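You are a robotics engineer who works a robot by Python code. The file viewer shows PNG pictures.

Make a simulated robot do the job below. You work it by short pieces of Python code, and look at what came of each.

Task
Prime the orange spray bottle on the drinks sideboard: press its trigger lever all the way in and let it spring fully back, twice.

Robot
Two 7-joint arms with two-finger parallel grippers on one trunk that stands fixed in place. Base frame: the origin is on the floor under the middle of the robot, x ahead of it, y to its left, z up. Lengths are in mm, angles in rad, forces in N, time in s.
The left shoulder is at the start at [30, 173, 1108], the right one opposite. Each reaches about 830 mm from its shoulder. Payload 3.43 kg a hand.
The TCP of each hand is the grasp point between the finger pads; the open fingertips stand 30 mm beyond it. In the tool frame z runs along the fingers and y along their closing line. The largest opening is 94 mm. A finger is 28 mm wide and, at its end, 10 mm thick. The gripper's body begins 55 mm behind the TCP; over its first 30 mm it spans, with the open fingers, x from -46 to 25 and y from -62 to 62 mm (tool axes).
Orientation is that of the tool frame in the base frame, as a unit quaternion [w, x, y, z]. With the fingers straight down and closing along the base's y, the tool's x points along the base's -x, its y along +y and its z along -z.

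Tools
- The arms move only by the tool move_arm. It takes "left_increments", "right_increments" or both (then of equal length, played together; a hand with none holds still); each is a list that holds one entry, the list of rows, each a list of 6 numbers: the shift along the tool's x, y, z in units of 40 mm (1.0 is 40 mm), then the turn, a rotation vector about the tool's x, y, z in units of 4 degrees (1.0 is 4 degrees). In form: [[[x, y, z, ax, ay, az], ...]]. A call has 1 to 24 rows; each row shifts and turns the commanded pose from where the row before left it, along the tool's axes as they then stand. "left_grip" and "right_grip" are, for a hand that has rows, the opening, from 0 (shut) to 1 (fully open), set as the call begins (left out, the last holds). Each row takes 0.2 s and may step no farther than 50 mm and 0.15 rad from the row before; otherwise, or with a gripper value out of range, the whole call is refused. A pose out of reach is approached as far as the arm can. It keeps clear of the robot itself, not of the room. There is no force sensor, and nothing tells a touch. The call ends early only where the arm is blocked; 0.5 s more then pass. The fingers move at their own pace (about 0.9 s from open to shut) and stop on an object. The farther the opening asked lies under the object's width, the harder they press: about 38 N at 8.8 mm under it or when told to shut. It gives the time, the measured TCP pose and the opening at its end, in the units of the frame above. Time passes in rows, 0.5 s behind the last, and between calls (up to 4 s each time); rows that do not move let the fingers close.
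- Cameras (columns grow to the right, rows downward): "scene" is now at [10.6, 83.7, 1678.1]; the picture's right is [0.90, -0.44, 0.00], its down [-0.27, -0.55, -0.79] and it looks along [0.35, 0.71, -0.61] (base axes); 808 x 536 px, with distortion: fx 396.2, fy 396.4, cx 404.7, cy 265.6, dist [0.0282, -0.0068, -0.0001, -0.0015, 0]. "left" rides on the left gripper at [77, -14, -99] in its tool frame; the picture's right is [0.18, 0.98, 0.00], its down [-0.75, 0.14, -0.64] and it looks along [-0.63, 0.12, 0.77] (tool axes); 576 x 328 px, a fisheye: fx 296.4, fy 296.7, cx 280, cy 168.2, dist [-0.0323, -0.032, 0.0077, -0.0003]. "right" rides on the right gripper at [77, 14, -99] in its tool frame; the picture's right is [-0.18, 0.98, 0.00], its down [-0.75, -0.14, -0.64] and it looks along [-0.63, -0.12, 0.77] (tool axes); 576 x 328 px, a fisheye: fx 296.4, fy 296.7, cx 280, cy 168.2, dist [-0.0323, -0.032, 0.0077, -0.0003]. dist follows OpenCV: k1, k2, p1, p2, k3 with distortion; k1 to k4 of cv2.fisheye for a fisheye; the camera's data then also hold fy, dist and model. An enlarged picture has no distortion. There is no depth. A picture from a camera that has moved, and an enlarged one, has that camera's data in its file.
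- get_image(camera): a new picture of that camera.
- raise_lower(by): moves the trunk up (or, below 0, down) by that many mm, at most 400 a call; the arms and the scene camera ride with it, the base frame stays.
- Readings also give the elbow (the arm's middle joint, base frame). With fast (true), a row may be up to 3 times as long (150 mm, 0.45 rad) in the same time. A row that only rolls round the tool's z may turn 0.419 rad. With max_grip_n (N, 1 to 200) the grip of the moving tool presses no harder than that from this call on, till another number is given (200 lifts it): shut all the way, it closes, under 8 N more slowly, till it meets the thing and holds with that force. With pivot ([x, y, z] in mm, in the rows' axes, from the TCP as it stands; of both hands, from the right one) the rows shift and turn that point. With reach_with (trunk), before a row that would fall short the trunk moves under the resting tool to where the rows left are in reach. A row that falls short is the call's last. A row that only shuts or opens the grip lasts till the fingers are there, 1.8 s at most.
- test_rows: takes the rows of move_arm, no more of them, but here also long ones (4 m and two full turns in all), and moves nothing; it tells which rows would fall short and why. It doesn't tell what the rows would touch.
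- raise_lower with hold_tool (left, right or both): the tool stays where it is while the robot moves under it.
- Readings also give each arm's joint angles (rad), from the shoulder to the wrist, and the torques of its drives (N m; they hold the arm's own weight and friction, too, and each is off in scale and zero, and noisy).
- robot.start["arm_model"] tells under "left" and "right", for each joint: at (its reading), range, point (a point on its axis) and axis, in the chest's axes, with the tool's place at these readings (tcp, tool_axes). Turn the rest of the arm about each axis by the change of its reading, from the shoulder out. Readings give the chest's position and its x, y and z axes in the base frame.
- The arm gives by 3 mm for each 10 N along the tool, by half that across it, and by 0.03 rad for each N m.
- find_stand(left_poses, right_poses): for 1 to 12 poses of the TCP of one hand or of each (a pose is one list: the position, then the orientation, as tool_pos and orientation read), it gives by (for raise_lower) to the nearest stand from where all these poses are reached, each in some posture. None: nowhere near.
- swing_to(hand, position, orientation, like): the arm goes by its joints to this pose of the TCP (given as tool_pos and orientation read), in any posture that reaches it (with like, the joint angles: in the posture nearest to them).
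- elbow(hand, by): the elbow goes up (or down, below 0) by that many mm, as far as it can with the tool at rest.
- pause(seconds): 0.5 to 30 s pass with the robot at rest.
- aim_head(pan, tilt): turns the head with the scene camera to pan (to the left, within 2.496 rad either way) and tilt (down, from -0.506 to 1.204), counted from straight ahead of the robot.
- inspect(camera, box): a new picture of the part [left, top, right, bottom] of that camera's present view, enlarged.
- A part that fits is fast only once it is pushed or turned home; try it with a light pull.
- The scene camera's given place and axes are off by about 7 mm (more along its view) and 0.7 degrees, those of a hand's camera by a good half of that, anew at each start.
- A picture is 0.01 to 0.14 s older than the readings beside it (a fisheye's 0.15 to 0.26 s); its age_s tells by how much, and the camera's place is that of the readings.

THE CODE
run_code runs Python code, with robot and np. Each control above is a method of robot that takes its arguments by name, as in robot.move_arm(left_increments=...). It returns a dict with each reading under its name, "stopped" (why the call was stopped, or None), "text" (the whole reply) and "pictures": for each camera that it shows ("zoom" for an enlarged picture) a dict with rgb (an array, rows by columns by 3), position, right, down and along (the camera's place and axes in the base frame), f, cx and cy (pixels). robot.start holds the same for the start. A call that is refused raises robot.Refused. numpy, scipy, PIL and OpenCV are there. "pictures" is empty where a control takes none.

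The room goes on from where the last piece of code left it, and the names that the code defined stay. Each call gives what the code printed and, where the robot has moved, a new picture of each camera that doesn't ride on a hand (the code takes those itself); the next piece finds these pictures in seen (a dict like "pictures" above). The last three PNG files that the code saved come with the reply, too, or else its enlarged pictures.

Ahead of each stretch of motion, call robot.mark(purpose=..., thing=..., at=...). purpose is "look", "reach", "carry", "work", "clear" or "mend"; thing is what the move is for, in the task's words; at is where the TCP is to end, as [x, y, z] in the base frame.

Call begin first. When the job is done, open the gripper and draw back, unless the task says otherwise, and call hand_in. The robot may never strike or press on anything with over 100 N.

Request:
begin()

```text
The code runs in /workdir/runs/start0.
clock: 0.0
left_tool_pos: [147.9, 526.5, 1129.7]
left_orientation: [0.0, 0.0, 1.0, 0.0]
left_gripper_width: 94.0
left_joint angles: [0.995, -0.173, -0.12, 1.831, -0.187, 1.171, -1.072]
left_joint torques: [-0.34, -8.8, 2.15, -4.72, -0.2, 0.13, -0.17]
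left_elbow: [16.2, 272.4, 1416.5]
right_tool_pos: [461.9, 68.4, 1166.1]
right_orientation: [0.0, 0.0, 1.0, 0.0]
right_gripper_width: 94.1
right_joint angles: [-0.658, 0.73, -0.047, 1.138, -0.253, 1.485, 0.668]
right_joint torques: [-5.12, -8.23, 0.55, -7.2, 0.16, -0.1, 0.02]
right_elbow: [221.7, -110.2, 1360.9]
trunk travel left (down, up): [-225.0, 185.0]
chest position: [0.2, -1.4, 1108.8]
chest axes: [[1.0, 0.0, 0.0], [0.0, 1.0, 0.0], [0.0, 0.0, 1.0]]
head pan, tilt: [1.119, 0.656]
at 0 s; pictures: scene
```

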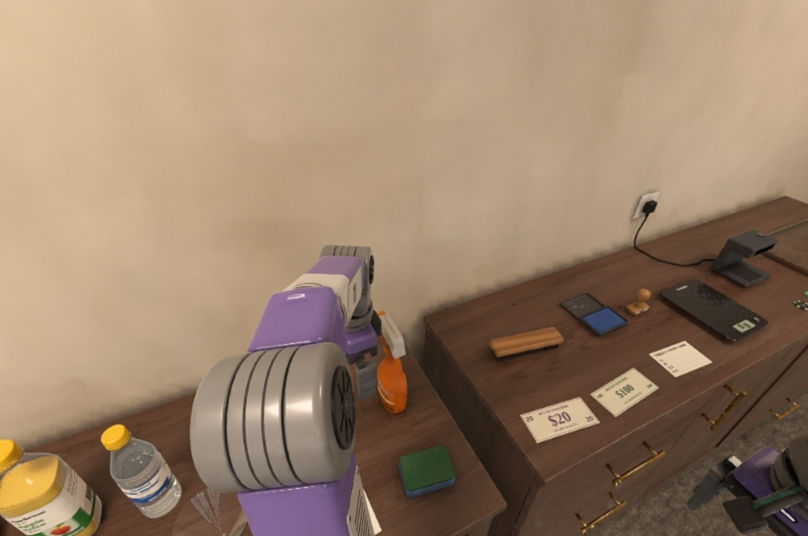

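```python
from PIL import Image
import pprint
def save(p,name):
    Image.fromarray(p['rgb']).save(name)
def camdata(p):
    return {k:(np.round(v,3).tolist() if not isinstance(v,str) else v) for k,v in p.items() if k!='rgb'}
print([k for k in robot.start])
pprint.pprint(robot.start['arm_model']['left'])
r=robot.get_image(camera='left'); L0=r['pictures']['left']; save(L0,'l0.png'); print(camdata(L0))
r=robot.inspect(camera='scene',box=[330,290,450,430]); Z0=r['pictures']['zoom']; save(Z0,'z0.png'); print(camdata(Z0))
r=robot.get_image(camera='right'); R0=r['pictures']['right']; save(R0,'r0.png'); print(camdata(R0))
S0=robot.start['pictures']['scene']; print(camdata(S0))
```

```text
['stopped', 'text', 'clock', 'left_tool_pos', 'left_orientation', 'left_gripper_width', 'left_joint angles', 'left_joint torques', 'left_elbow', 'right_tool_pos', 'right_orientation', 'right_gripper_width', 'right_joint angles', 'right_joint torques', 'right_elbow', 'trunk travel left (down, up)', 'chest position', 'chest axes', 'head pan, tilt', 'pictures', 'arm_model']
{'at': [0.99484, -0.17209, -0.12095, 1.83033, -0.1864, 1.17077, -1.07163],
 'axis': [[0.0, 0.3429, 0.9394],
          [-0.8387, 0.5116, -0.1867],
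          [0.0933, -0.2029, -0.9748],
          [-0.8973, 0.4072, -0.1706],
          [-0.441, -0.8086, 0.3894],
          [-0.8779, 0.4788, 0.0001],
          [0.0, -0.0001, 1.0]],
 'point': [[30.0, 119.2, -148.5],
           [30.0, 173.4, 0.0],
           [21.0, 193.1, 94.3],
           [15.2, 270.5, 309.2],
           [58.0, 362.5, 304.2],
           [147.2, 526.2, 225.4],
           [147.2, 526.2, 155.4]],
 'range': [[-2.25147, 2.25147],
           [-1.46608, 2.05949],
           [-2.56563, 2.56563],
           [0.03491, 2.56563],
           [-2.86234, 2.86234],
           [-2.00713, 2.00713],
           [-3.00197, 3.00197]],
 'slides': [False, False, False, False, False, False, False],
 'tcp': [147.2, 526.2, 20.4],
 'tool_axes': [[-1.0, 0.0001, 0.0], [0.0001, 1.0, 0.0001], [0.0, 0.0001, -1.0]]}
{'position': [70.5, 512.2, 1226.9], 'right': [-0.184, 0.983, -0.001], 'down': [0.754, 0.142, 0.642], 'along': [0.631, 0.118, -0.767], 'f': 296.4, 'cx': 280.0, 'cy': 168.2, 'fy': 296.7, 'dist': [-0.032, -0.032, 0.008, -0.0], 'model': 'fisheye', 'age_s': 0.168}
{'position': [10.6, 83.7, 1678.1], 'right': [0.9, -0.437, 0.0], 'down': [-0.266, -0.548, -0.793], 'along': [0.346, 0.713, -0.61], 'f': 1532.1, 'cx': 460.6, 'cy': -94.2, 'age_s': 0.125}
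{'position': [384.3, 82.5, 1264.1], 'right': [0.184, 0.983, 0.001], 'down': [0.754, -0.142, 0.642], 'along': [0.631, -0.118, -0.767], 'f': 296.4, 'cx': 280.0, 'cy': 168.2, 'fy': 296.7, 'dist': [-0.032, -0.032, 0.008, -0.0], 'model': 'fisheye', 'age_s': 0.207}
{'position': [10.6, 83.7, 1678.1], 'right': [0.9, -0.437, 0.0], 'down': [-0.266, -0.548, -0.793], 'along': [0.346, 0.713, -0.61], 'f': 396.2, 'cx': 404.7, 'cy': 265.6, 'fy': 396.4, 'dist': [0.028, -0.007, -0.0, -0.002, 0.0], 'model': 'radial', 'age_s': 0.125}
at 0 s; pictures: l0.png, z0.png, r0.png
```

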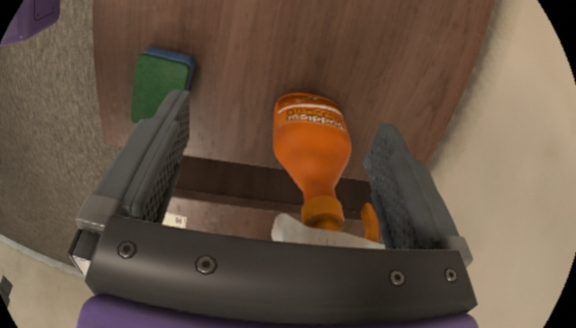

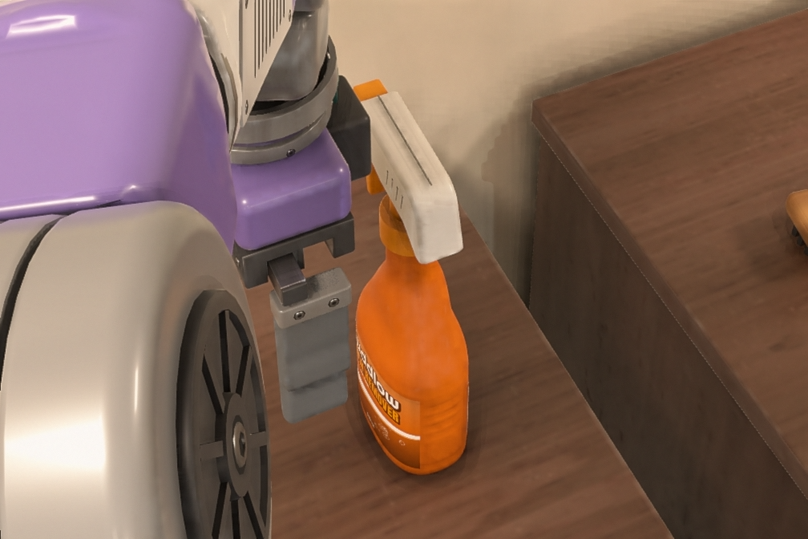

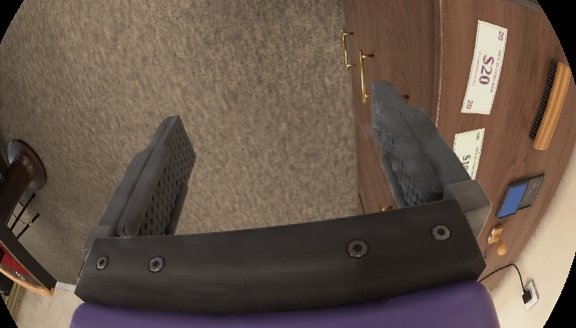

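```python
import cv2
from scipy.spatial.transform import Rotation as Rot
def ray(p,u,v):
    K=np.array([[p['f'],0,p['cx']],[0,p.get('fy',p['f']),p['cy']],[0,0,1.]])
    pt=np.array([[[u,v]]],float)
    m=p.get('model')
    if m=='fisheye': x,y=cv2.fisheye.undistortPoints(pt,K,np.array(p['dist'],float))[0,0]
    elif m=='radial': x,y=cv2.undistortPoints(pt,K,np.array(p['dist'],float))[0,0]
    else: x,y=(u-p['cx'])/p['f'],(v-p['cy'])/p['f']
    d=x*np.array(p['right'])+y*np.array(p['down'])+np.array(p['along'])
    return np.array(p['position'],float),d/np.linalg.norm(d)
def proj(p,P):
    P=np.atleast_2d(np.array(P,float))-np.array(p['position'])
    c=np.stack([P@np.array(p['right']),P@np.array(p['down']),P@np.array(p['along'])],1)
    K=np.array([[p['f'],0,p['cx']],[0,p.get('fy',p['f']),p['cy']],[0,0,1.]])
    m=p.get('model')
    if m=='fisheye': return cv2.fisheye.projectPoints(c[None],np.zeros(3),np.zeros(3),K,np.array(p['dist'],float))[0][0]
    if m=='radial': return cv2.projectPoints(c,np.zeros(3),np.zeros(3),K,np.array(p['dist'],float))[0][:,0]
    return c[:,:2]/c[:,2:]*p['f']+[p['cx'],p['cy']]
def tri(*obs):
    A=np.zeros((3,3));b=np.zeros(3);rs=[]
    for p,u,v in obs:
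        o,d=ray(p,u,v);M=np.eye(3)-np.outer(d,d);A+=M;b+=M@o;rs.append((M,o))
    X=np.linalg.solve(A,b)
    return X.round(1),[round(float(np.linalg.norm(M@(X-o))),1) for M,o in rs]
def onplane(p,u,v,val,ax=2):
    o,d=ray(p,u,v);return (o+d*(val-o[ax])/d[ax]).round(1)
r=robot.inspect(camera='left',box=[240,70,420,260]); ZL0=r['pictures']['zoom']; save(ZL0,'zl0.png'); print(camdata(ZL0))
r=robot.inspect(camera='scene',box=[355,300,425,370]); Z1=r['pictures']['zoom']; save(Z1,'z1.png'); print(camdata(Z1))
r=robot.inspect(camera='scene',box=[330,380,530,536]); Z2=r['pictures']['zoom']; save(Z2,'z2.png'); print(camdata(Z2))
```

```text
{'position': [70.5, 512.2, 1226.9], 'right': [-0.184, 0.983, -0.001], 'down': [0.754, 0.142, 0.642], 'along': [0.631, 0.118, -0.767], 'f': 785.0, 'cx': 130.5, 'cy': 298.5, 'age_s': 0.168}
{'position': [10.6, 83.7, 1678.1], 'right': [0.9, -0.437, 0.0], 'down': [-0.266, -0.548, -0.793], 'along': [0.346, 0.713, -0.61], 'f': 3058.9, 'cx': 517.0, 'cy': -265.4, 'age_s': 0.125}
{'position': [10.6, 83.7, 1678.1], 'right': [0.9, -0.437, 0.0], 'down': [-0.266, -0.548, -0.793], 'along': [0.346, 0.713, -0.61], 'f': 1391.7, 'cx': 315.1, 'cy': -400.3, 'age_s': 0.125}
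at 0 s; pictures: zl0.png, z1.png, z2.png
```

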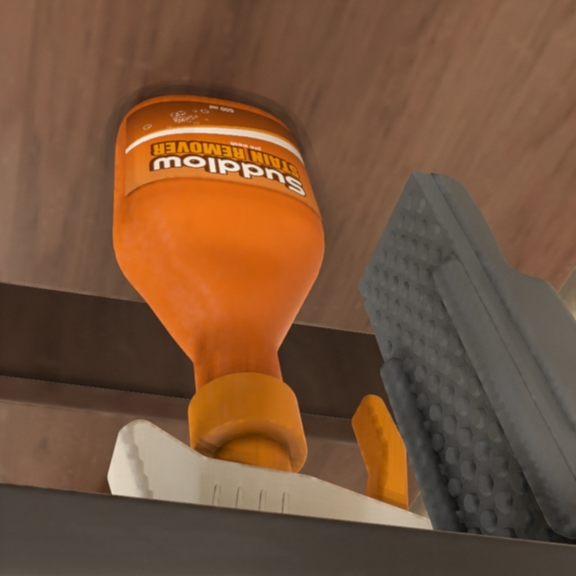

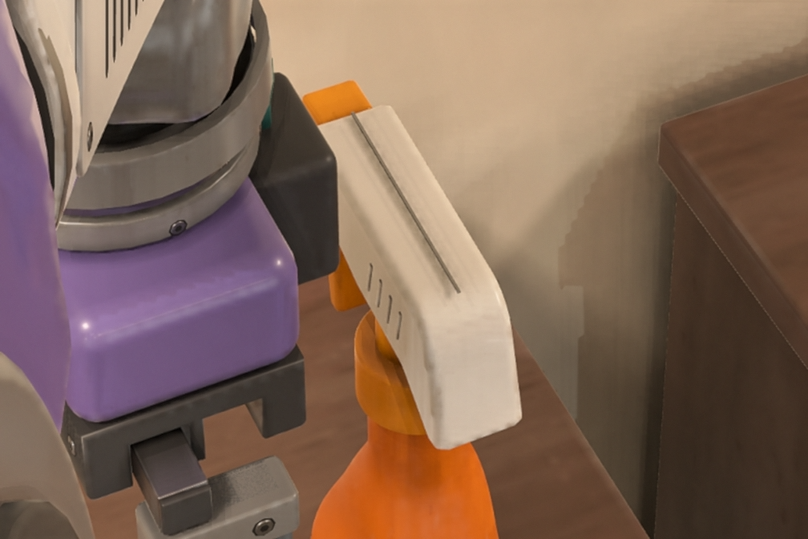

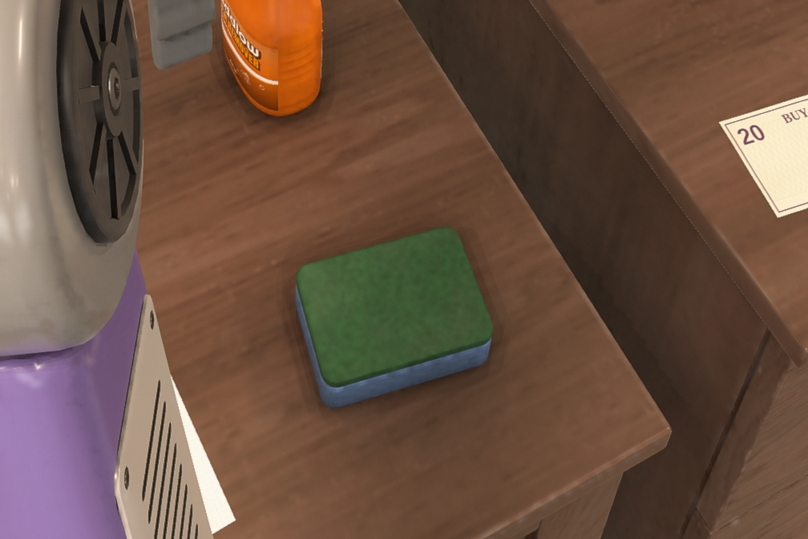

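```python
print('rear corner',tri((Z1,440,448),(ZL0,133,421)))
print('lever tip',tri((Z1,338,310),(ZL0,372,396)))
print('vent1 bottom',tri((Z1,398,338),(ZL0,217,486)))
print('vent4 bottom',tri((Z1,369,290),(ZL0,286,493)))
print('sponge corner FL top',tri((Z2,298,268),(L0,192,66)))
print('sponge corner near top',tri((Z2,329,385),(L0,141,55)))
print('table corner',tri((Z2,670,430),(L0,105,146)))
print('white stripe end',tri((Z0,419,437),(ZL0,126,151)))
print('label corner',tri((Z0,421,402),(ZL0,126,197)))
```

```text
rear corner (array([ 209.3,  533.3, 1093.3]), [9.7, 9.7])
lever tip (array([ 206.6,  596.5, 1079. ]), [8.7, 8.7])
vent1 bottom (array([ 205.1,  551.3, 1114.9]), [8.5, 8.5])
vent4 bottom (array([ 203.4,  566.4, 1116.9]), [7.9, 7.9])
sponge corner FL top (array([180.2, 434.5, 925.1]), [12.3, 12.3])
sponge corner near top (array([170.1, 372.3, 924.8]), [13.6, 13.6])
table corner (array([323.7, 287.6, 904.4]), [15.6, 15.6])
white stripe end (array([210.5, 532.8, 950.2]), [12.6, 12.6])
label corner (array([211.1, 532.4, 982.9]), [12.5, 12.5])
at 0 s; pictures: none, as the robot has not moved
```

```python
from PIL import ImageDraw
def qR(q): return Rot.from_quat([q[1],q[2],q[3],q[0]]).as_matrix()
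def Rq(R):
    x,y,z,w=Rot.from_matrix(R).as_quat(); return [float(w),float(x),float(y),float(z)]
def fingerlines(pos,R,w):
    L=[]
    for s in (1,-1):
        for yy in (w/2,w/2+10):
            P=[[-14,s*yy,-25],[-14,s*yy,30],[14,s*yy,30],[14,s*yy,-25]]
            L.append(np.array(pos)+np.array(P)@R.T)
    return L
def overlay(p,lines,name,sc=1,col=(0,255,0)):
    im=Image.fromarray(p['rgb']); im=im.resize((im.width*sc,im.height*sc),Image.LANCZOS); d=ImageDraw.Draw(im)
    for l in lines:
        l=np.array(l,float)
        pts=np.concatenate([np.linspace(l[i],l[i+1],8) for i in range(len(l)-1)])
        uv=(proj(p,pts)+0.5)*sc-0.5
        d.line([tuple(x) for x in uv],fill=col,width=1)
    im.save(name)
st=robot.start
FL=fingerlines(st['left_tool_pos'],qR(st['left_orientation']),94)
FR=fingerlines(st['right_tool_pos'],qR(st['right_orientation']),94)
overlay(L0,FL,'o1.png',2); overlay(Z0,FL,'o2.png')
r=robot.inspect(camera='scene',box=[660,430,808,536]); Z3=r['pictures']['zoom']
overlay(Z3,FR,'o3.png')
for n,uv in dict(water=(160,500),juice=(80,520),whisk=(205,495),backedge=(100,428),backedge2=(190,398),backcorner=(410,352)).items():
    print(n,onplane(S0,*uv,900))
print(onplane(L0,428,167,900),onplane(L0,105,146,900),onplane(L0,493,5,900))
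```

```text
water [-246.2  562.8  900. ]
juice [-368.6  588.7  900. ]
whisk [-173.7  535.8  900. ]
backedge [-357.1  772.3  900. ]
backedge2 [-188.6  767.3  900. ]
backcorner [309.3 668.3 900. ]
[293.7 792.3 900. ] [345.6 286.3 900. ] [ 16. 784. 900.]
at 0 s; pictures: o1.png, o2.png, o3.png
```

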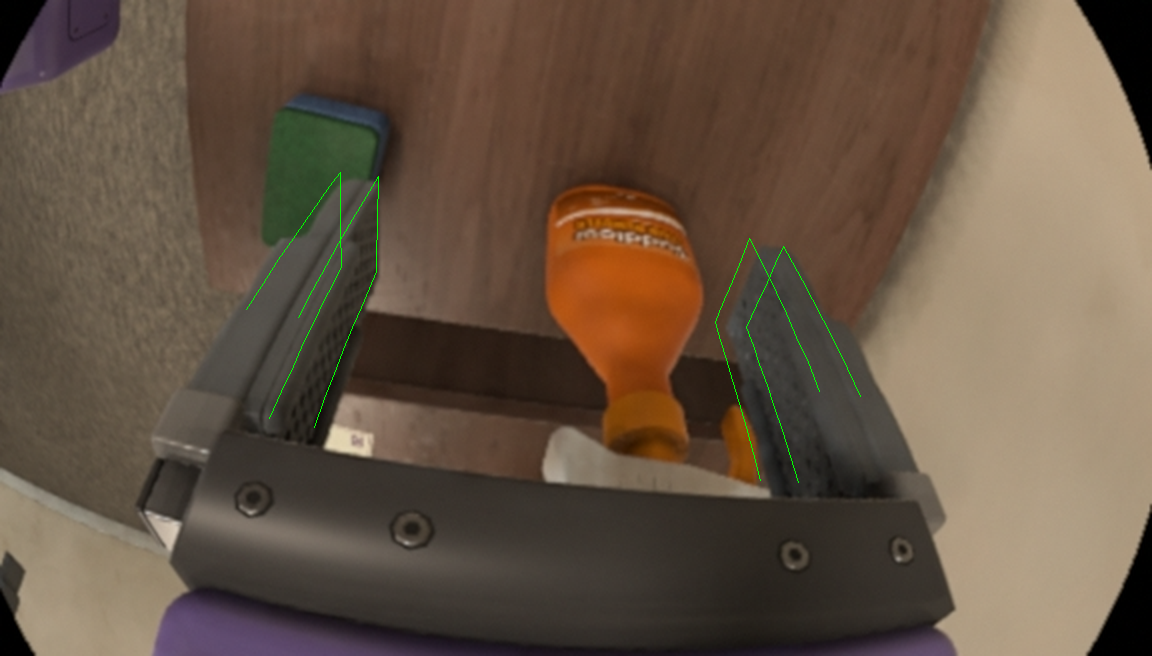

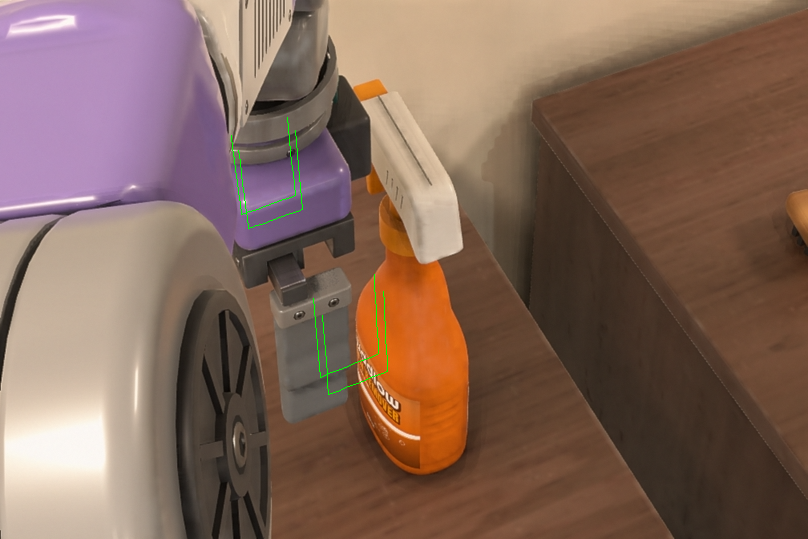

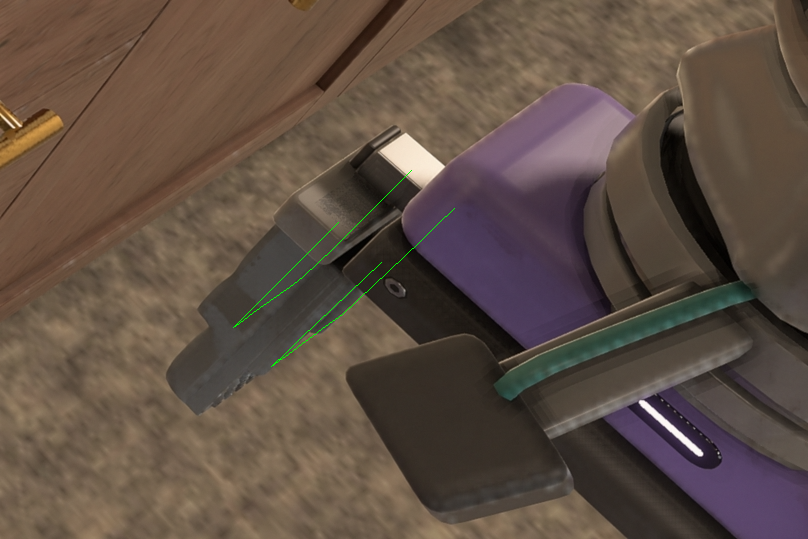

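```python
from scipy.optimize import least_squares
def adj(p,x):
    # x: shift (cam axes, mm), rot (cam axes, deg)
    B=np.array([p['right'],p['down'],p['along']],float).T
    q=dict(p); q['position']=np.array(p['position'])+B@x[:3]
    B2=B@Rot.from_rotvec(np.radians(x[3:6])).as_matrix()
    q['right'],q['down'],q['along']=B2.T
    return q
pl=np.array(st['left_tool_pos']);Rl=qR(st['left_orientation']);pr=np.array(st['right_tool_pos']);Rr=qR(st['right_orientation'])
known=[('s',Z0,pl+Rl@[13,-56,29],(288,422)),('s',Z0,pl+Rl@[-13,-56,29],(346,402)),
       ('s',Z3,pr+Rr@[0,56,29],(167,378)),('s',Z3,pr+Rr@[0,47,29],(198,414)),
       ('l',ZL0,pl+Rl@[13,47,30],(414,173)),('l',ZL0,pl+Rl@[-13,47,30],(359,287)),
       ('l',L0,pl+Rl@[13,-47,30],(189,91)),('l',L0,pl+Rl@[-13,-47,30],(189,136))]
pairs={'rear':((Z1,440,448),(ZL0,133,421)),'tip':((Z1,338,310),(ZL0,372,396)),'v1':((Z1,398,338),(ZL0,217,486)),'v4':((Z1,369,290),(ZL0,286,493)),
 'sp1':((Z2,298,268),(L0,192,66)),'sp2':((Z2,329,385),(L0,141,55)),'tc':((Z2,670,430),(L0,105,146)),'stripe':((Z0,419,437),(ZL0,126,151)),'label':((Z0,421,402),(ZL0,126,197))}
def res(x):
    xs,xl=x[:6],x[6:12];r=list(xs[:3]/7)+list(xs[3:]/0.7)+list(xl[:3]/3)+list(xl[3:]/0.4)
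    for c,p,P,uv in known:
        o,d=ray(adj(p,xs if c=='s' else xl),*uv); v=P-o; r+=list((v-d*(v@d))/1.0)
    for k,(a,b) in pairs.items():
        o1,d1=ray(adj(a[0],xs),*a[1:]);o2,d2=ray(adj(b[0],xl),*b[1:]);n=np.cross(d1,d2);n/=np.linalg.norm(n)
        r.append((o1-o2)@n/(3 if k in('sp1','sp2','tc','tip') else 1))
    return np.array(r)
sol=least_squares(res,np.zeros(12));XS,XL=sol.x[:6],sol.x[6:];print(XS.round(2),XL.round(2),sol.fun.round(1))
for k,(a,b) in pairs.items(): print(k,tri((adj(a[0],XS),*a[1:]),(adj(b[0],XL),*b[1:])))
for z in (1130,1140):
    print('groove',onplane(adj(Z1,XS),353,114,z),onplane(adj(Z1,XS),460,293,z),'nozzle',onplane(adj(Z1,XS),329,88,z-3))
```

```text
[  4.06 -13.79  -8.38   0.28   0.76  -1.44] [-1.51 -1.56  3.47  0.02 -0.09 -0.08] [ 0.6 -2.  -1.2  0.4  1.1 -2.1 -0.5 -0.5  1.2  0.1 -0.2 -0.2  0.5  0.1
  0.2 -0.7  1.   0.5  0.  -0.2 -0.   0.5 -0.2  0.4  0.3 -0.9 -0.3 -0.4
 -0.7 -0.7  0.   0.6 -0.1  0.   0.1 -0.  -0.5  0.3 -0.6 -0.4 -0.6  0.2
  0.6 -0.3  0.6]
rear (array([ 232. ,  541.4, 1080.6]), [0.2, 0.2])
tip (array([ 236.3,  618.2, 1053.2]), [0.5, 0.5])
v1 (array([ 229.8,  562.8, 1100.7]), [0.3, 0.3])
v4 (array([ 229.7,  581.1, 1100.4]), [0.2, 0.2])
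sp1 (array([196. , 434.5, 920. ]), [0.9, 0.9])
sp2 (array([185.4, 371.2, 920.8]), [0.3, 0.3])
tc (array([346.9, 283.5, 895.6]), [0.8, 0.8])
stripe (array([230.6, 538.1, 936. ]), [0.1, 0.1])
label (array([231.8, 538.4, 968.3]), [0.3, 0.3])
groove [ 239.7  614.5 1130. ] [ 239.1  546.5 1130. ] nozzle [ 238.9  628.9 1127. ]
groove [ 235.7  605.1 1140. ] [ 235.1  538.3 1140. ] nozzle [ 235.   619.3 1137. ]
at 0 s; pictures: none, as the robot has not moved
```

```python
A=adj(ZL0,XL)
for n,uv,x in [('collar left top',(190,432),243),('collar left bot',(190,398),243),('collar right top',(306,455),243),('collar right bot',(296,398),243),
  ('collar front bot',(243,373),228),('collar front top',(248,420),228),('neck l',(194,365),243),('neck r',(277,352),243),('body l',(113,245),243),('body r',(325,245),243),
  ('tail',(133,421),231),('tail under',(205,457),231),('lever tip',(372,396),237),('lever front',(405,450),237),('lever front2',(408,508),237),('lever back',(353,422),249),('lever back2',(367,495),249),('base',(210,95),220)]:
    print(n,onplane(A,*uv,x,0))
def rows_between(p0,R0,poses):
    rows=[];p=np.array(p0,float);R=R0
    for p1,R1 in poses:
        d=R.T@(np.array(p1)-p)/40; a=np.degrees(Rot.from_matrix(R.T@R1).as_rotvec())/4
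        rows.append([float(v) for v in np.r_[d,a]]);p=np.array(p1,float);R=R1
    return rows
Rh=np.array([[0,0,1],[0,1,0],[-1,0,0.]])  # columns: tool x=-z, y=+y, z=+x
print(Rh@[1,0,0],Rh@[0,0,1],np.linalg.det(Rh),Rq(Rh))
def pitchR(a): return Rl@Rot.from_rotvec([0,a,0]).as_matrix()
print(pitchR(-np.pi/2).round(2))
N=14
pre=np.array([165,590,1062.])
poses=[]
for i in range(1,N+1):
    s=i/N; e=s*s*(3-2*s)*0.5+0.5*s
    poses.append((pl+(pre-pl)*e,pitchR(-np.pi/2*s)))
rows=rows_between(pl,Rl,poses)
print(robot.test_rows(left_increments=[rows+[[0,0,1,0,0,0],[0,0,1,0,0,0]]])['text'])
```

```text
collar left top [ 243.   560.4 1072. ]
collar left bot [ 243.   561.1 1058.4]
collar right top [ 243.   595.3 1075.2]
collar right bot [ 243.   596.  1052.3]
collar front bot [ 228.   573.5 1060. ]
collar front top [ 228.   572.9 1078.3]
neck l [ 243.   563.3 1043.7]
neck r [ 243.   592.7 1031.9]
body l [243.  535.7 985.4]
body r [243.  623.2 963. ]
tail [ 231.   541.1 1081.3]
tail under [ 231.   560.5 1090.6]
lever tip [ 237.   618.9 1053. ]
lever front [ 237.   624.1 1073.7]
lever front2 [ 237.   619.1 1094.7]
lever back [ 249.   617.  1053.7]
lever back2 [ 249.   614.9 1082.4]
base [220.  574.5 891.3]
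[ 0.  0. -1.] [1. 0. 0.] 1.0 [0.7071067811865475, 0.0, 0.7071067811865475, 0.0]
[[-0.  0.  1.]
 [ 0.  1.  0.]
 [-1.  0. -0.]]
every row is in reach
at 0 s; pictures: scene
```

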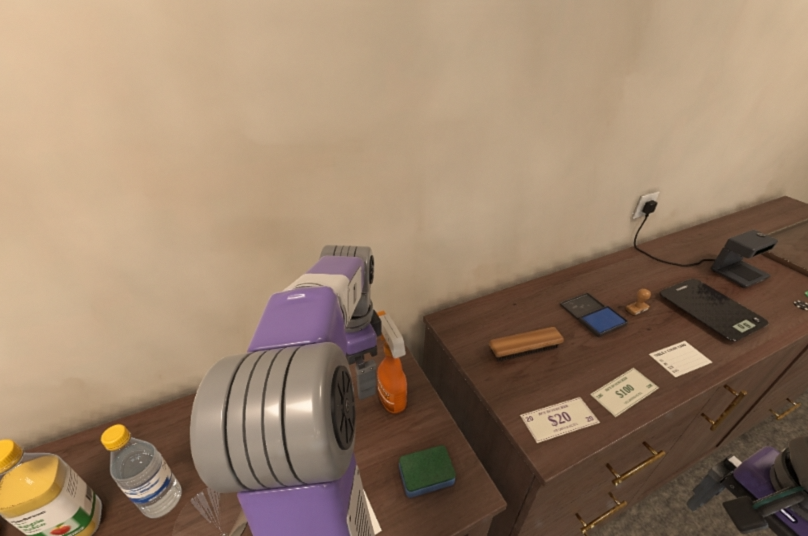

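```python
robot.mark(purpose='look',thing='sideboard beside the orange spray bottle',at=[148,526,1130])
r=robot.aim_head(pan=1.95,tilt=0.85); print(r['text'])
```

```text
clock: 1.6
left_tool_pos: [147.9, 526.5, 1129.7]
left_orientation: [0.0, 0.0, 1.0, 0.0]
left_gripper_width: 94.0
left_joint angles: [0.995, -0.173, -0.12, 1.831, -0.187, 1.171, -1.072]
left_joint torques: [-0.48, -8.76, 1.87, -4.91, -0.15, 0.09, -0.17]
left_elbow: [16.2, 272.4, 1416.5]
right_tool_pos: [461.9, 68.3, 1166.1]
right_orientation: [0.0, 0.0, 1.0, 0.0]
right_gripper_width: 94.1
right_joint angles: [-0.658, 0.73, -0.047, 1.138, -0.253, 1.485, 0.668]
right_joint torques: [-5.25, -8.01, 0.59, -7.22, 0.17, -0.15, -0.1]
right_elbow: [221.7, -110.2, 1360.9]
trunk travel left (down, up): [-225.0, 185.0]
chest position: [0.2, -1.4, 1108.8]
chest axes: [[1.0, 0.0, 0.0], [0.0, 1.0, 0.0], [0.0, 0.0, 1.0]]
head pan, tilt: [1.951, 0.85]
at 2 s; pictures: scene
```

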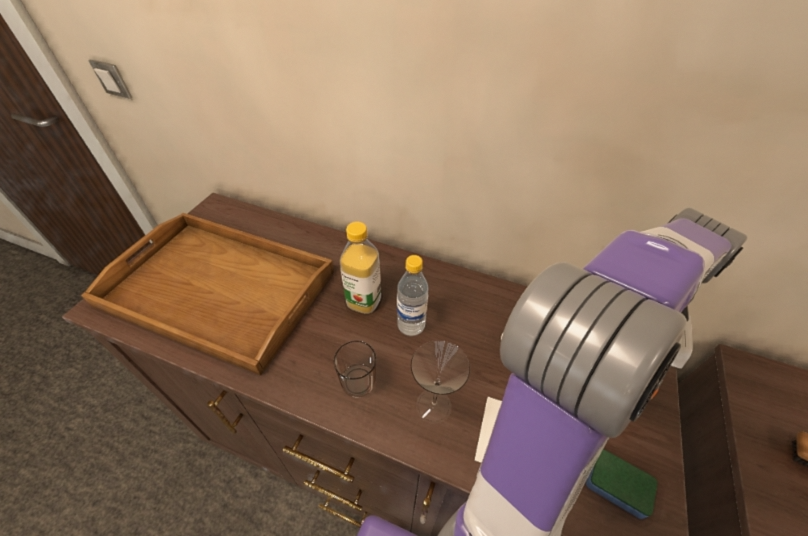

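```python
S1=seen['scene'];A1=adj(S1,XS);print(camdata(S1))
print('martini base',onplane(A1,433,405,895))
for z in (1030,1060,1080): print('rim',z,onplane(A1,440,367,z),onplane(A1,470,368,z))
print('water',onplane(A1,411,325,895),'cap',tri((A1,414,261),(adj(S0,XS),115,434)))
for uv in [(528,288),(505,325),(501,350),(510,372),(500,405),(488,398),(476,460)]: print(uv,onplane(A1,*uv,895))
A0=adj(S0,XS)
for uv in [(205,385),(191,430),(200,470),(352,460),(380,530)]: print('S0',uv,onplane(A0,*uv,895))
for uv in [(100,0),(200,0),(300,0),(400,0),(490,0)]: print('L0',uv,onplane(adj(L0,XL),*uv,895))
r=robot.inspect(camera='scene',box=[380,240,600,480]); Z4=r['pictures']['zoom']; save(Z4,'z4.png')
```

```text
{'position': [-61.1, 77.6, 1660.9], 'right': [0.929, 0.371, 0.0], 'down': [0.279, -0.698, -0.66], 'along': [-0.245, 0.613, -0.751], 'f': 396.2, 'cx': 404.7, 'cy': 265.6, 'fy': 396.4, 'dist': [0.028, -0.007, -0.0, -0.002, 0.0], 'model': 'radial', 'age_s': 0.105}
martini base [-109.1  409.7  895. ]
rim 1030 [-112.1  422.9 1030. ] [ -62.2  442.2 1030. ]
rim 1060 [-109.6  407.2 1060. ] [ -62.   425.5 1060. ]
rim 1080 [-108.   396.7 1080. ] [ -61.9  414.4 1080. ]
water [-220.   567.9  895. ] cap (array([-222.5,  566.6, 1112. ]), [3.2, 3.2])
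(528, 288) [ 11.5 788.4 895. ]
(505, 325) [-17.5 655.4 895. ]
(501, 350) [-11.1 586.7 895. ]
(510, 372) [ 18.8 542.1 895. ]
(500, 405) [ 15.5 462.8 895. ]
(488, 398) [-10.5 467.4 895. ]
(476, 460) [ -1.8 344.2 895. ]
S0 (205, 385) [-136.1  792.2  895. ]
S0 (191, 430) [-170.   685.1  895. ]
S0 (200, 470) [-158.3  588.5  895. ]
S0 (352, 460) [113.5 481.4 895. ]
S0 (380, 530) [117.2 344.5 895. ]
L0 (100, 0) [119.7 295.1 895. ]
L0 (200, 0) [122.2 430.3 895. ]
L0 (300, 0) [107.1 538.4 895. ]
L0 (400, 0) [ 73.7 648.1 895. ]
L0 (490, 0) [ 13. 775. 895.]
at 2 s; pictures: z4.png
```

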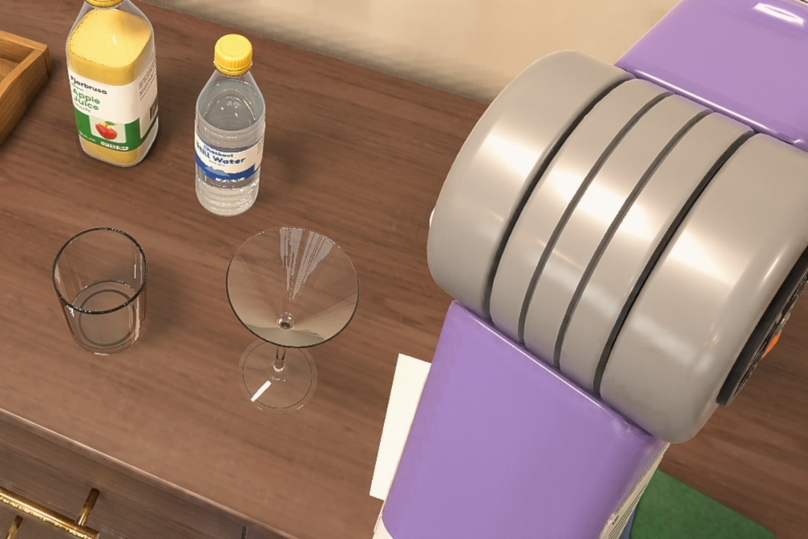

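```python
r=robot.inspect(camera='scene',box=[470,300,540,370]); Z5=r['pictures']['zoom']; save(Z5,'z5.png')
r=robot.inspect(camera='scene',box=[620,280,740,440]); Z6=r['pictures']['zoom']; save(Z6,'z6.png')
```

```text
at 2 s; pictures: z5.png, z6.png
```

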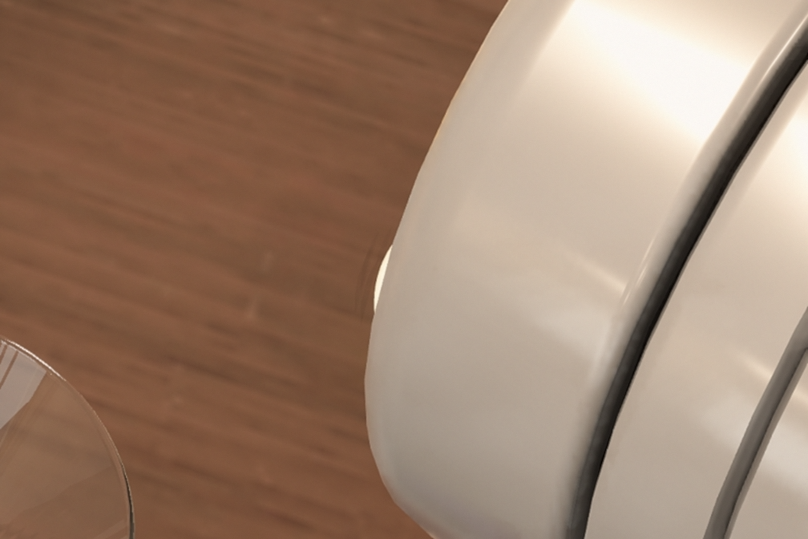

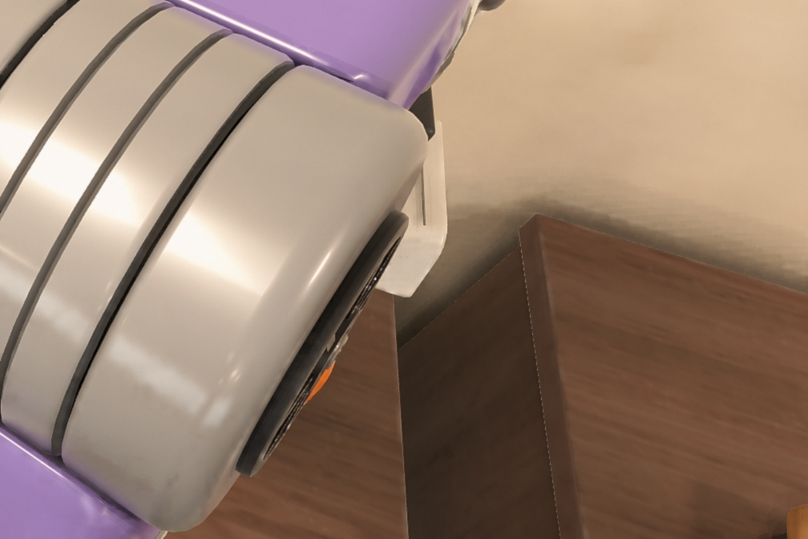

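```python
robot.mark(purpose='look',thing='white thing beside the orange spray bottle',at=[148,526,1130])
r=robot.aim_head(pan=2.48,tilt=0.7); S2=r['pictures']['scene'] if 'scene' in r['pictures'] else robot.get_image(camera='scene')['pictures']['scene']
print(camdata(S2))
uv=proj(adj(S2,XS),[20,615,920])[0];print(uv)
r=robot.inspect(camera='scene',box=[int(uv[0]-80),int(uv[1]-70),min(808,int(uv[0]+80)),min(536,int(uv[1]+60))]); Z7=r['pictures']['zoom']; save(Z7,'z7.png')
```

```text
{'position': [-101.9, 56.0, 1673.9], 'right': [0.615, 0.789, 0.0], 'down': [0.509, -0.397, -0.764], 'along': [-0.603, 0.47, -0.645], 'f': 396.2, 'cx': 404.7, 'cy': 265.6, 'fy': 396.4, 'dist': [0.028, -0.007, -0.0, -0.002, 0.0], 'model': 'radial', 'age_s': 0.12}
[692.27085825 527.05837376]
at 3 s; pictures: scene, z7.png
```

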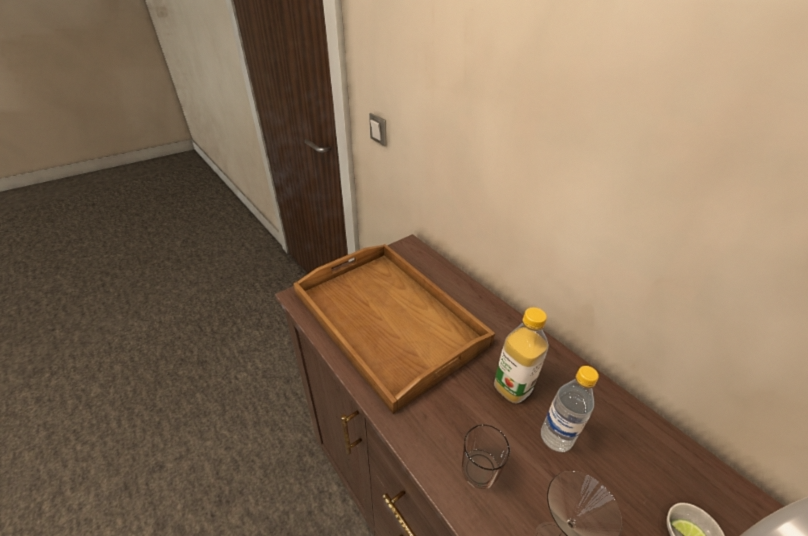

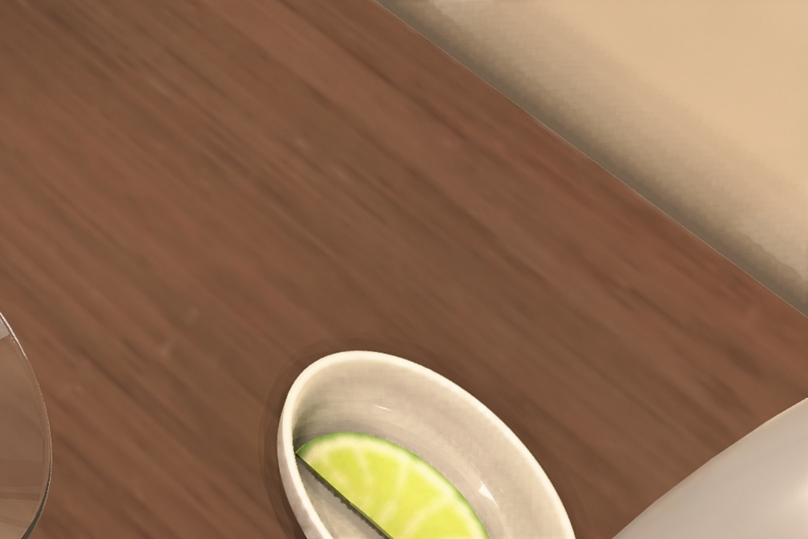

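```python
A7=adj(Z7,XS);A5=adj(Z5,XS)
rim7=[(280,430),(290,390),(320,359),(360,351),(410,361),(470,395),(520,441),(560,500),(575,535),(290,490),(312,535)]
rim5=[(374,300),(377,278),(383,260),(391,246)]
for z in (905,920,935,950,980):
    P=np.array([onplane(A7,u,v,z)[:2] for u,v in rim7])
    s=least_squares(lambda c:np.linalg.norm(P-c[:2],axis=1)-c[2],[20,600,40])
    Q=np.array([onplane(A5,u,v,z)[:2] for u,v in rim5])
    print(z,s.x.round(1),s.fun.std().round(2),(np.linalg.norm(Q-s.x[:2],axis=1)-s.x[2]).round(1))
```

```text
905 [ 31.1 623.3  46. ] 0.47 [5.5 4.6 3.8 2.9]
920 [ 28.6 612.6  45.1] 0.48 [4.5 3.7 2.8 2.1]
935 [ 26.  601.8  44.2] 0.47 [3.6 2.8 2.  1.3]
950 [ 23.5 591.1  43.3] 0.46 [2.7 1.8 1.2 0.5]
980 [ 18.4 569.6  41.6] 0.44 [ 0.8  0.  -0.6 -1.2]
at 3 s; pictures: none, as the robot has not moved
```

```python
robot.mark(purpose='look',thing='orange spray bottle',at=[148,526,1130])
r=robot.aim_head(pan=1.15,tilt=0.8)
pre=np.array([175,592,1072.])
N=14;poses=[]
for i in range(1,N+1):
    s=i/N
    p=pl+(pre-pl)*np.array([s**2,s,s**1.5])
    poses.append((p,pitchR(-np.pi/2*s)))
rows=rows_between(pl,Rl,poses)
robot.mark(purpose='reach',thing='trigger lever of the orange spray bottle',at=pre.tolist())
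r=robot.move_arm(left_increments=[rows[:9]]); print(r['text'])
L1=robot.get_image(camera='left')['pictures']['left']; save(L1,'l1.png')
```

```text
clock: 6.9
left_tool_pos: [159.1, 571.2, 1099.0]
left_orientation: [0.484, -0.002, 0.875, 0.001]
left_gripper_width: 94.0
left_joint angles: [1.012, 0.077, -0.726, 1.936, 1.154, 1.344, -2.337]
left_joint torques: [0.62, -10.57, 0.02, -3.67, 0.58, 0.92, -0.2]
left_elbow: [34.3, 335.9, 1388.9]
right_tool_pos: [461.9, 68.7, 1166.1]
right_orientation: [0.0, 0.0, 1.0, 0.0]
right_gripper_width: 94.1
right_joint angles: [-0.658, 0.73, -0.047, 1.138, -0.253, 1.485, 0.668]
right_joint torques: [-4.89, -8.11, 0.67, -7.58, 0.19, -0.11, -0.07]
right_elbow: [221.7, -110.2, 1360.9]
left joints allow a turn about the tool's z of: [0.524, -5.236]
trunk travel left (down, up): [-225.0, 185.0]
chest position: [0.3, -1.0, 1108.8]
chest axes: [[1.0, 0.0, -0.0001], [0.0, 1.0, -0.0004], [0.0001, 0.0004, 1.0]]
head pan, tilt: [1.15, 0.801]
at 7 s; pictures: scene, l1.png
```

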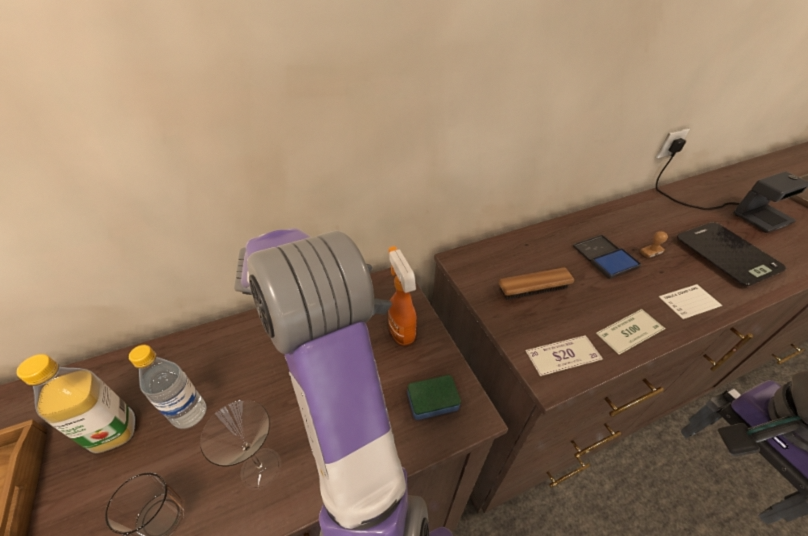

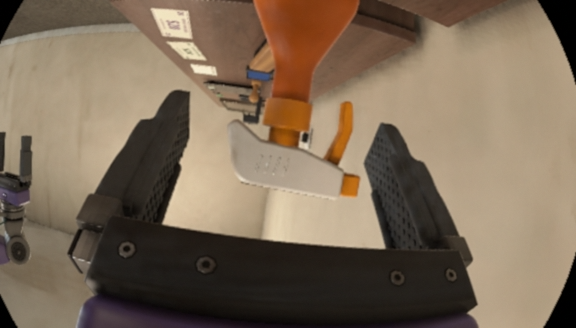

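```python
cur=r
rr=robot.inspect(camera='left',box=[220,70,380,215]); ZL1=rr['pictures']['zoom']; save(ZL1,'zl1.png'); print(camdata(ZL1),ZL1['rgb'].shape)
rr=robot.inspect(camera='scene',box=[355,235,455,355]); Z8=rr['pictures']['zoom']; save(Z8,'z8.png')
```

```text
{'position': [34.1, 556.1, 1087.1], 'right': [-0.1, 0.982, -0.157], 'down': [-0.144, 0.142, 0.979], 'along': [0.984, 0.12, 0.127], 'f': 987.7, 'cx': 211.6, 'cy': 384.3, 'age_s': 0.183} (576, 576, 3)
at 7 s; pictures: zl1.png, z8.png
```

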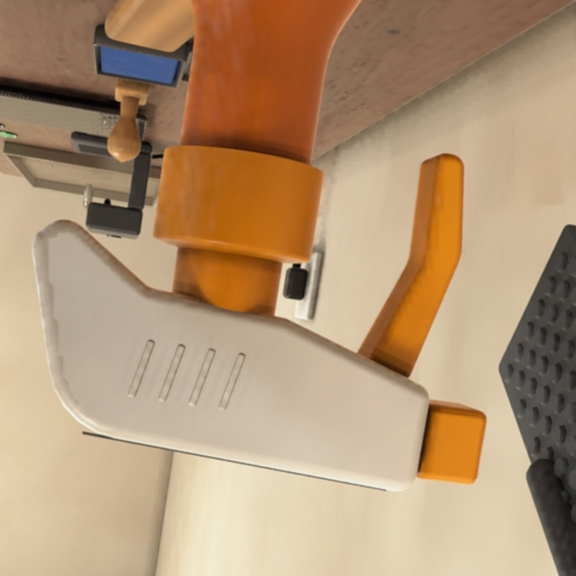

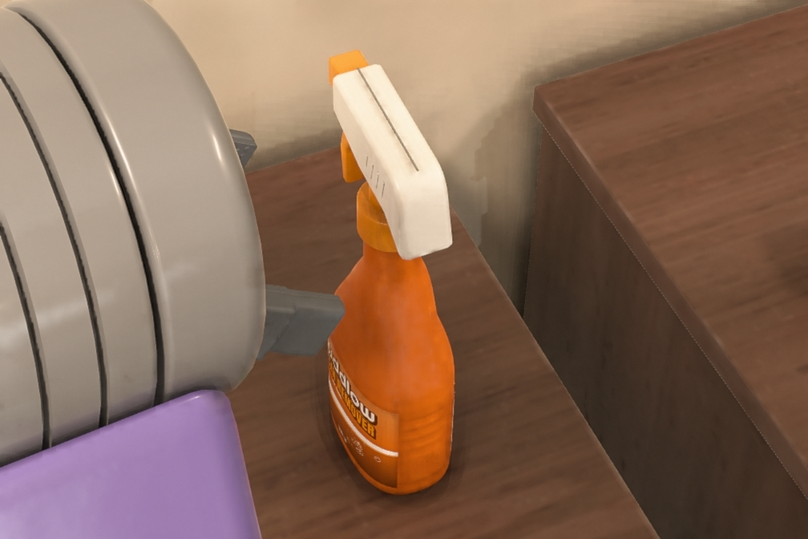

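```python
B0=adj(ZL0,XL);B1=adj(ZL1,XL);B8=adj(Z8,XS)
for n,a,b,c in [('v1',(217,486),(151,341),(384,197)),('v4',(286,493),(241,354),(367,169)),('tail',(133,421),(64,221),(406,259)),('tip',(372,396),(449,155),(346,181))]:
    print(n,tri((B0,*a),(B1,*b)),tri((B1,*b),(B8,*c)),tri((B0,*a),(B1,*b),(B8,*c)))
for z in (1120,1125,1130): print('groove',onplane(B8,358,69,z),onplane(B8,418,171,z))
X0=243
for n,uv,x in [('collar rear bot',(165,149),X0),('collar rear top',(154,236),X0),('collar front bot',(323,170),X0),('collar front top',(313,260),X0),
  ('neck rear',(181,143),X0),('neck front',(312,160),X0),('neck rear low',(194,20),X0),('neck front low',(333,45),X0),
  ('tail bot',(66,220),X0-12),('tail rear',(33,243),X0-12),('tail under',(150,288),X0-12),('tail top rear',(70,410),X0-12),
  ('tip front',(463,163),X0-7),('tip back',(441,154),X0-7),('knee front',(461,256),X0-7),('knee back',(425,256),X0-7),('root front',(411,375),X0-7),('root back',(371,358),X0-7),('nozzle bot',(486,413),X0-8),('nozzle top',(476,483),X0-8),('top',(385,490),X0),('top rear',(84,433),X0)]:
    print(n,onplane(B1,*uv,x,0))
```

```text
v1 (array([ 226.5,  563.1, 1103.5]), [1.6, 1.6]) (array([ 229.1,  563.9, 1103.5]), [1.2, 1.2]) (array([ 228.5,  563.2, 1103. ]), [1.7, 2.0, 0.8])
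v4 (array([ 226. ,  580.8, 1103.3]), [1.5, 1.5]) (array([ 228.6,  581.9, 1103.5]), [0.9, 0.9]) (array([ 228. ,  581.2, 1103. ]), [1.7, 1.7, 0.7])
tail (array([ 229.3,  542.9, 1083.5]), [2.3, 2.3]) (array([ 231.5,  543.7, 1083.1]), [1.7, 1.7]) (array([ 230.9,  542.7, 1082.8]), [2.1, 2.7, 0.8])
tip (array([ 231.2,  616.3, 1059. ]), [1.1, 1.1]) (array([ 233.3,  617.3, 1058.5]), [0.9, 0.9]) (array([ 232.8,  616.7, 1058.3]), [1.1, 1.4, 0.6])
groove [ 242.9  625.9 1120. ] [ 242.3  557.  1120. ]
groove [ 240.8  621.  1125. ] [ 240.2  552.7 1125. ]
groove [ 238.7  616.1 1130. ] [ 238.2  548.5 1130. ]
collar rear bot [ 243.   562.5 1066.4]
collar rear top [ 243.   562.9 1084.1]
collar front bot [ 243.   595.4 1065.2]
collar front top [ 243.   596.5 1083.7]
neck rear [ 243.   565.5 1064.7]
neck front [ 243.   592.7 1063.6]
neck rear low [ 243.   564.4 1040.6]
neck front low [ 243.   593.  1040.3]
tail bot [ 231.   545.4 1083.9]
tail rear [ 231.   539.8 1089.2]
tail under [ 231.   563.2 1094.2]
tail top rear [ 231.   551.3 1120.2]
tip front [ 236.   622.1 1059.8]
tip back [ 236.   617.2 1058.8]
knee front [ 236.   625.3 1078.1]
knee back [ 236.   617.9 1079.3]
root front [ 236.   619.6 1103.9]
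root back [ 236.   610.5 1101.6]
nozzle bot [ 235.   636.7 1109.3]
nozzle top [ 235.   637.5 1124.4]
top [ 243.   620.9 1130.2]
top rear [ 243.   554.6 1126.8]
at 7 s; pictures: none, as the robot has not moved
```

```python
p9,R9=poses[8]
pre=np.array([190,595,1061.])
a0=np.pi/2*9/14
ps=[]
n=6
for i in range(1,n+1):
    s=i/n; e=min(1,s*1.2)
    ps.append((p9+(pre-p9)*np.array([s**1.3,e,e]),pitchR(-(a0+(np.pi/2-a0)*e))))
rows=rows_between(p9,R9,ps)
t=robot.test_rows(left_increments=[rows+[[0,0,1,0,0,0]]])['text'];print(t)
if 'every row' in t:
    robot.mark(purpose='reach',thing='trigger lever of the orange spray bottle',at=pre.tolist())
    cur=robot.move_arm(left_increments=[rows],left_grip=0.85); print(cur['text'])
    cmd=ps[-1]
    rr=robot.get_image(camera='left');L2=rr['pictures']['left']; save(L2,'l2.png'); print(rr['text'])
    ZL2=robot.inspect(camera='left',box=[200,50,400,230])['pictures']['zoom']; save(ZL2,'zl2.png'); print(camdata(ZL2))
```

```text
every row is in reach
clock: 8.4
left_tool_pos: [190.0, 594.4, 1060.4]
left_orientation: [0.709, 0.003, 0.705, 0.0]
left_gripper_width: 79.8
left_joint angles: [1.312, 0.492, -0.469, 1.862, 1.618, 1.841, -2.672]
left_joint torques: [-0.54, -15.14, -0.82, -2.28, 0.35, 1.08, -0.12]
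left_elbow: [59.9, 431.5, 1299.9]
right_tool_pos: [461.9, 68.0, 1166.3]
right_orientation: [0.0, 0.0, 1.0, 0.0]
right_gripper_width: 94.1
right_joint angles: [-0.66, 0.73, -0.047, 1.134, -0.253, 1.489, 0.668]
right_joint torques: [-5.36, -7.99, 0.6, -7.03, 0.17, -0.2, -0.04]
right_elbow: [222.5, -112.3, 1359.2]
left joints allow a turn about the tool's z of: [0.349, -5.585]
trunk travel left (down, up): [-225.0, 185.0]
chest position: [0.1, -0.0, 1107.9]
chest axes: [[1.0, 0.0, -0.0001], [0.0, 1.0, 0.0003], [0.0001, -0.0003, 1.0]]
head pan, tilt: [1.15, 0.801]
taken
{'position': [91.1, 581.8, 981.1], 'right': [0.006, 0.983, -0.182], 'down': [-0.645, 0.143, 0.751], 'along': [0.764, 0.112, 0.635], 'f': 758.9, 'cx': 224.5, 'cy': 374.8, 'age_s': 0.181}
at 8 s; pictures: scene, l2.png, zl2.png
```

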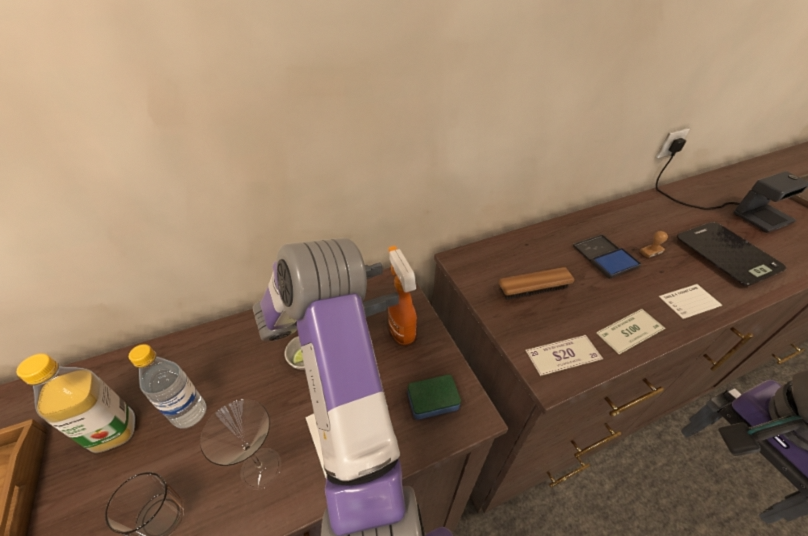

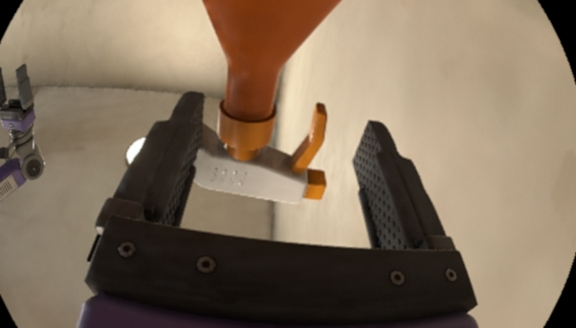

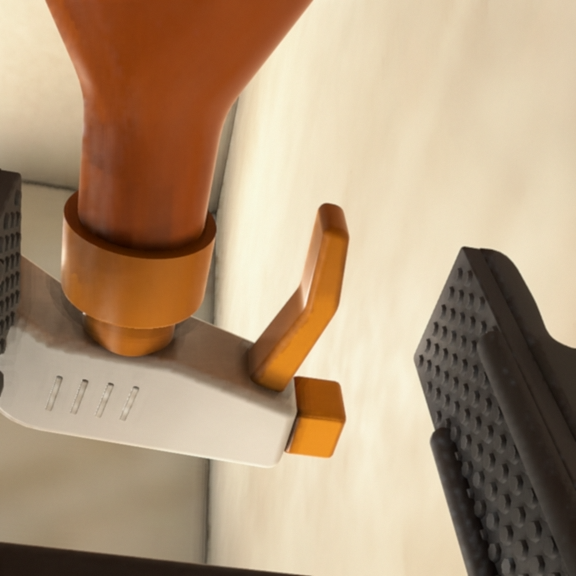

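```python
B2=adj(ZL2,XL)
for n,a,b,c in [('v1',(217,486),(151,341),(59,377)),('v4',(286,493),(241,354),(135,387)),('tip',(372,396),(449,155),(337,235))]:
    print(n,tri((B1,*b),(B2,*c)),tri((B0,*a),(B1,*b),(B2,*c)))
print('nozzle top front',tri((B1,476,483),(B2,331,457)),'nozzle bot front',tri((B1,477,415),(B2,345,418)))
# collar bottom circle
rim=[(64,207),(68,224),(85,241),(110,252),(140,257),(170,256),(200,247),(214,233),(215,220),(72,196)]
for z in (1062,1064,1066,1068):
    P=np.array([onplane(B2,u,v,z)[:2] for u,v in rim])
    s=least_squares(lambda c:np.linalg.norm(P-c[:2],axis=1)-c[2],[240,580,17]);print(z,s.x.round(1),s.fun.std().round(2))
for n,uv,x in [('knee front',(338,306),235),('tip front',(348,238),235),('root front',(281,391),235)]: print(n,onplane(B2,*uv,x,0))
overlay(B2,fingerlines(cur['left_tool_pos'],qR(cur['left_orientation']),cur['left_gripper_width']),'o1.png',2)
overlay(adj(L2,XL),fingerlines(cur['left_tool_pos'],qR(cur['left_orientation']),cur['left_gripper_width']),'o2.png',2)
Z9=robot.inspect(camera='scene',box=[355,235,455,355])['pictures']['zoom']
overlay(adj(Z9,XS),fingerlines(cur['left_tool_pos'],qR(cur['left_orientation']),cur['left_gripper_width']),'o3.png',1)
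```

```text
v1 (array([ 230.9,  563.5, 1104. ]), [1.5, 1.5]) (array([ 228.4,  563.1, 1102.6]), [1.3, 2.3, 1.2])
v4 (array([ 231.1,  581.5, 1104. ]), [1.5, 1.5]) (array([ 228.2,  580.9, 1102.4]), [1.1, 2.3, 1.4])
tip (array([ 237.4,  618.5, 1058.5]), [0.8, 0.8]) (array([ 233.9,  617.2, 1057.4]), [1.1, 1.9, 1.0])
nozzle top front (array([ 237. ,  636.5, 1124.5]), [1.8, 1.8]) nozzle bot front (array([ 238.1,  635.3, 1110.3]), [0.7, 0.7])
1062 [237.9 576.   15.8] 0.37
1064 [241.5 575.9  16.2] 0.36
1066 [245.1 575.8  16.6] 0.38
1068 [248.7 575.6  17. ] 0.4
knee front [ 235.   622.2 1074.3]
tip front [ 235.   619.4 1057.2]
root front [ 235.   615.4 1101.5]
at 8 s; pictures: o1.png, o2.png, o3.png
```

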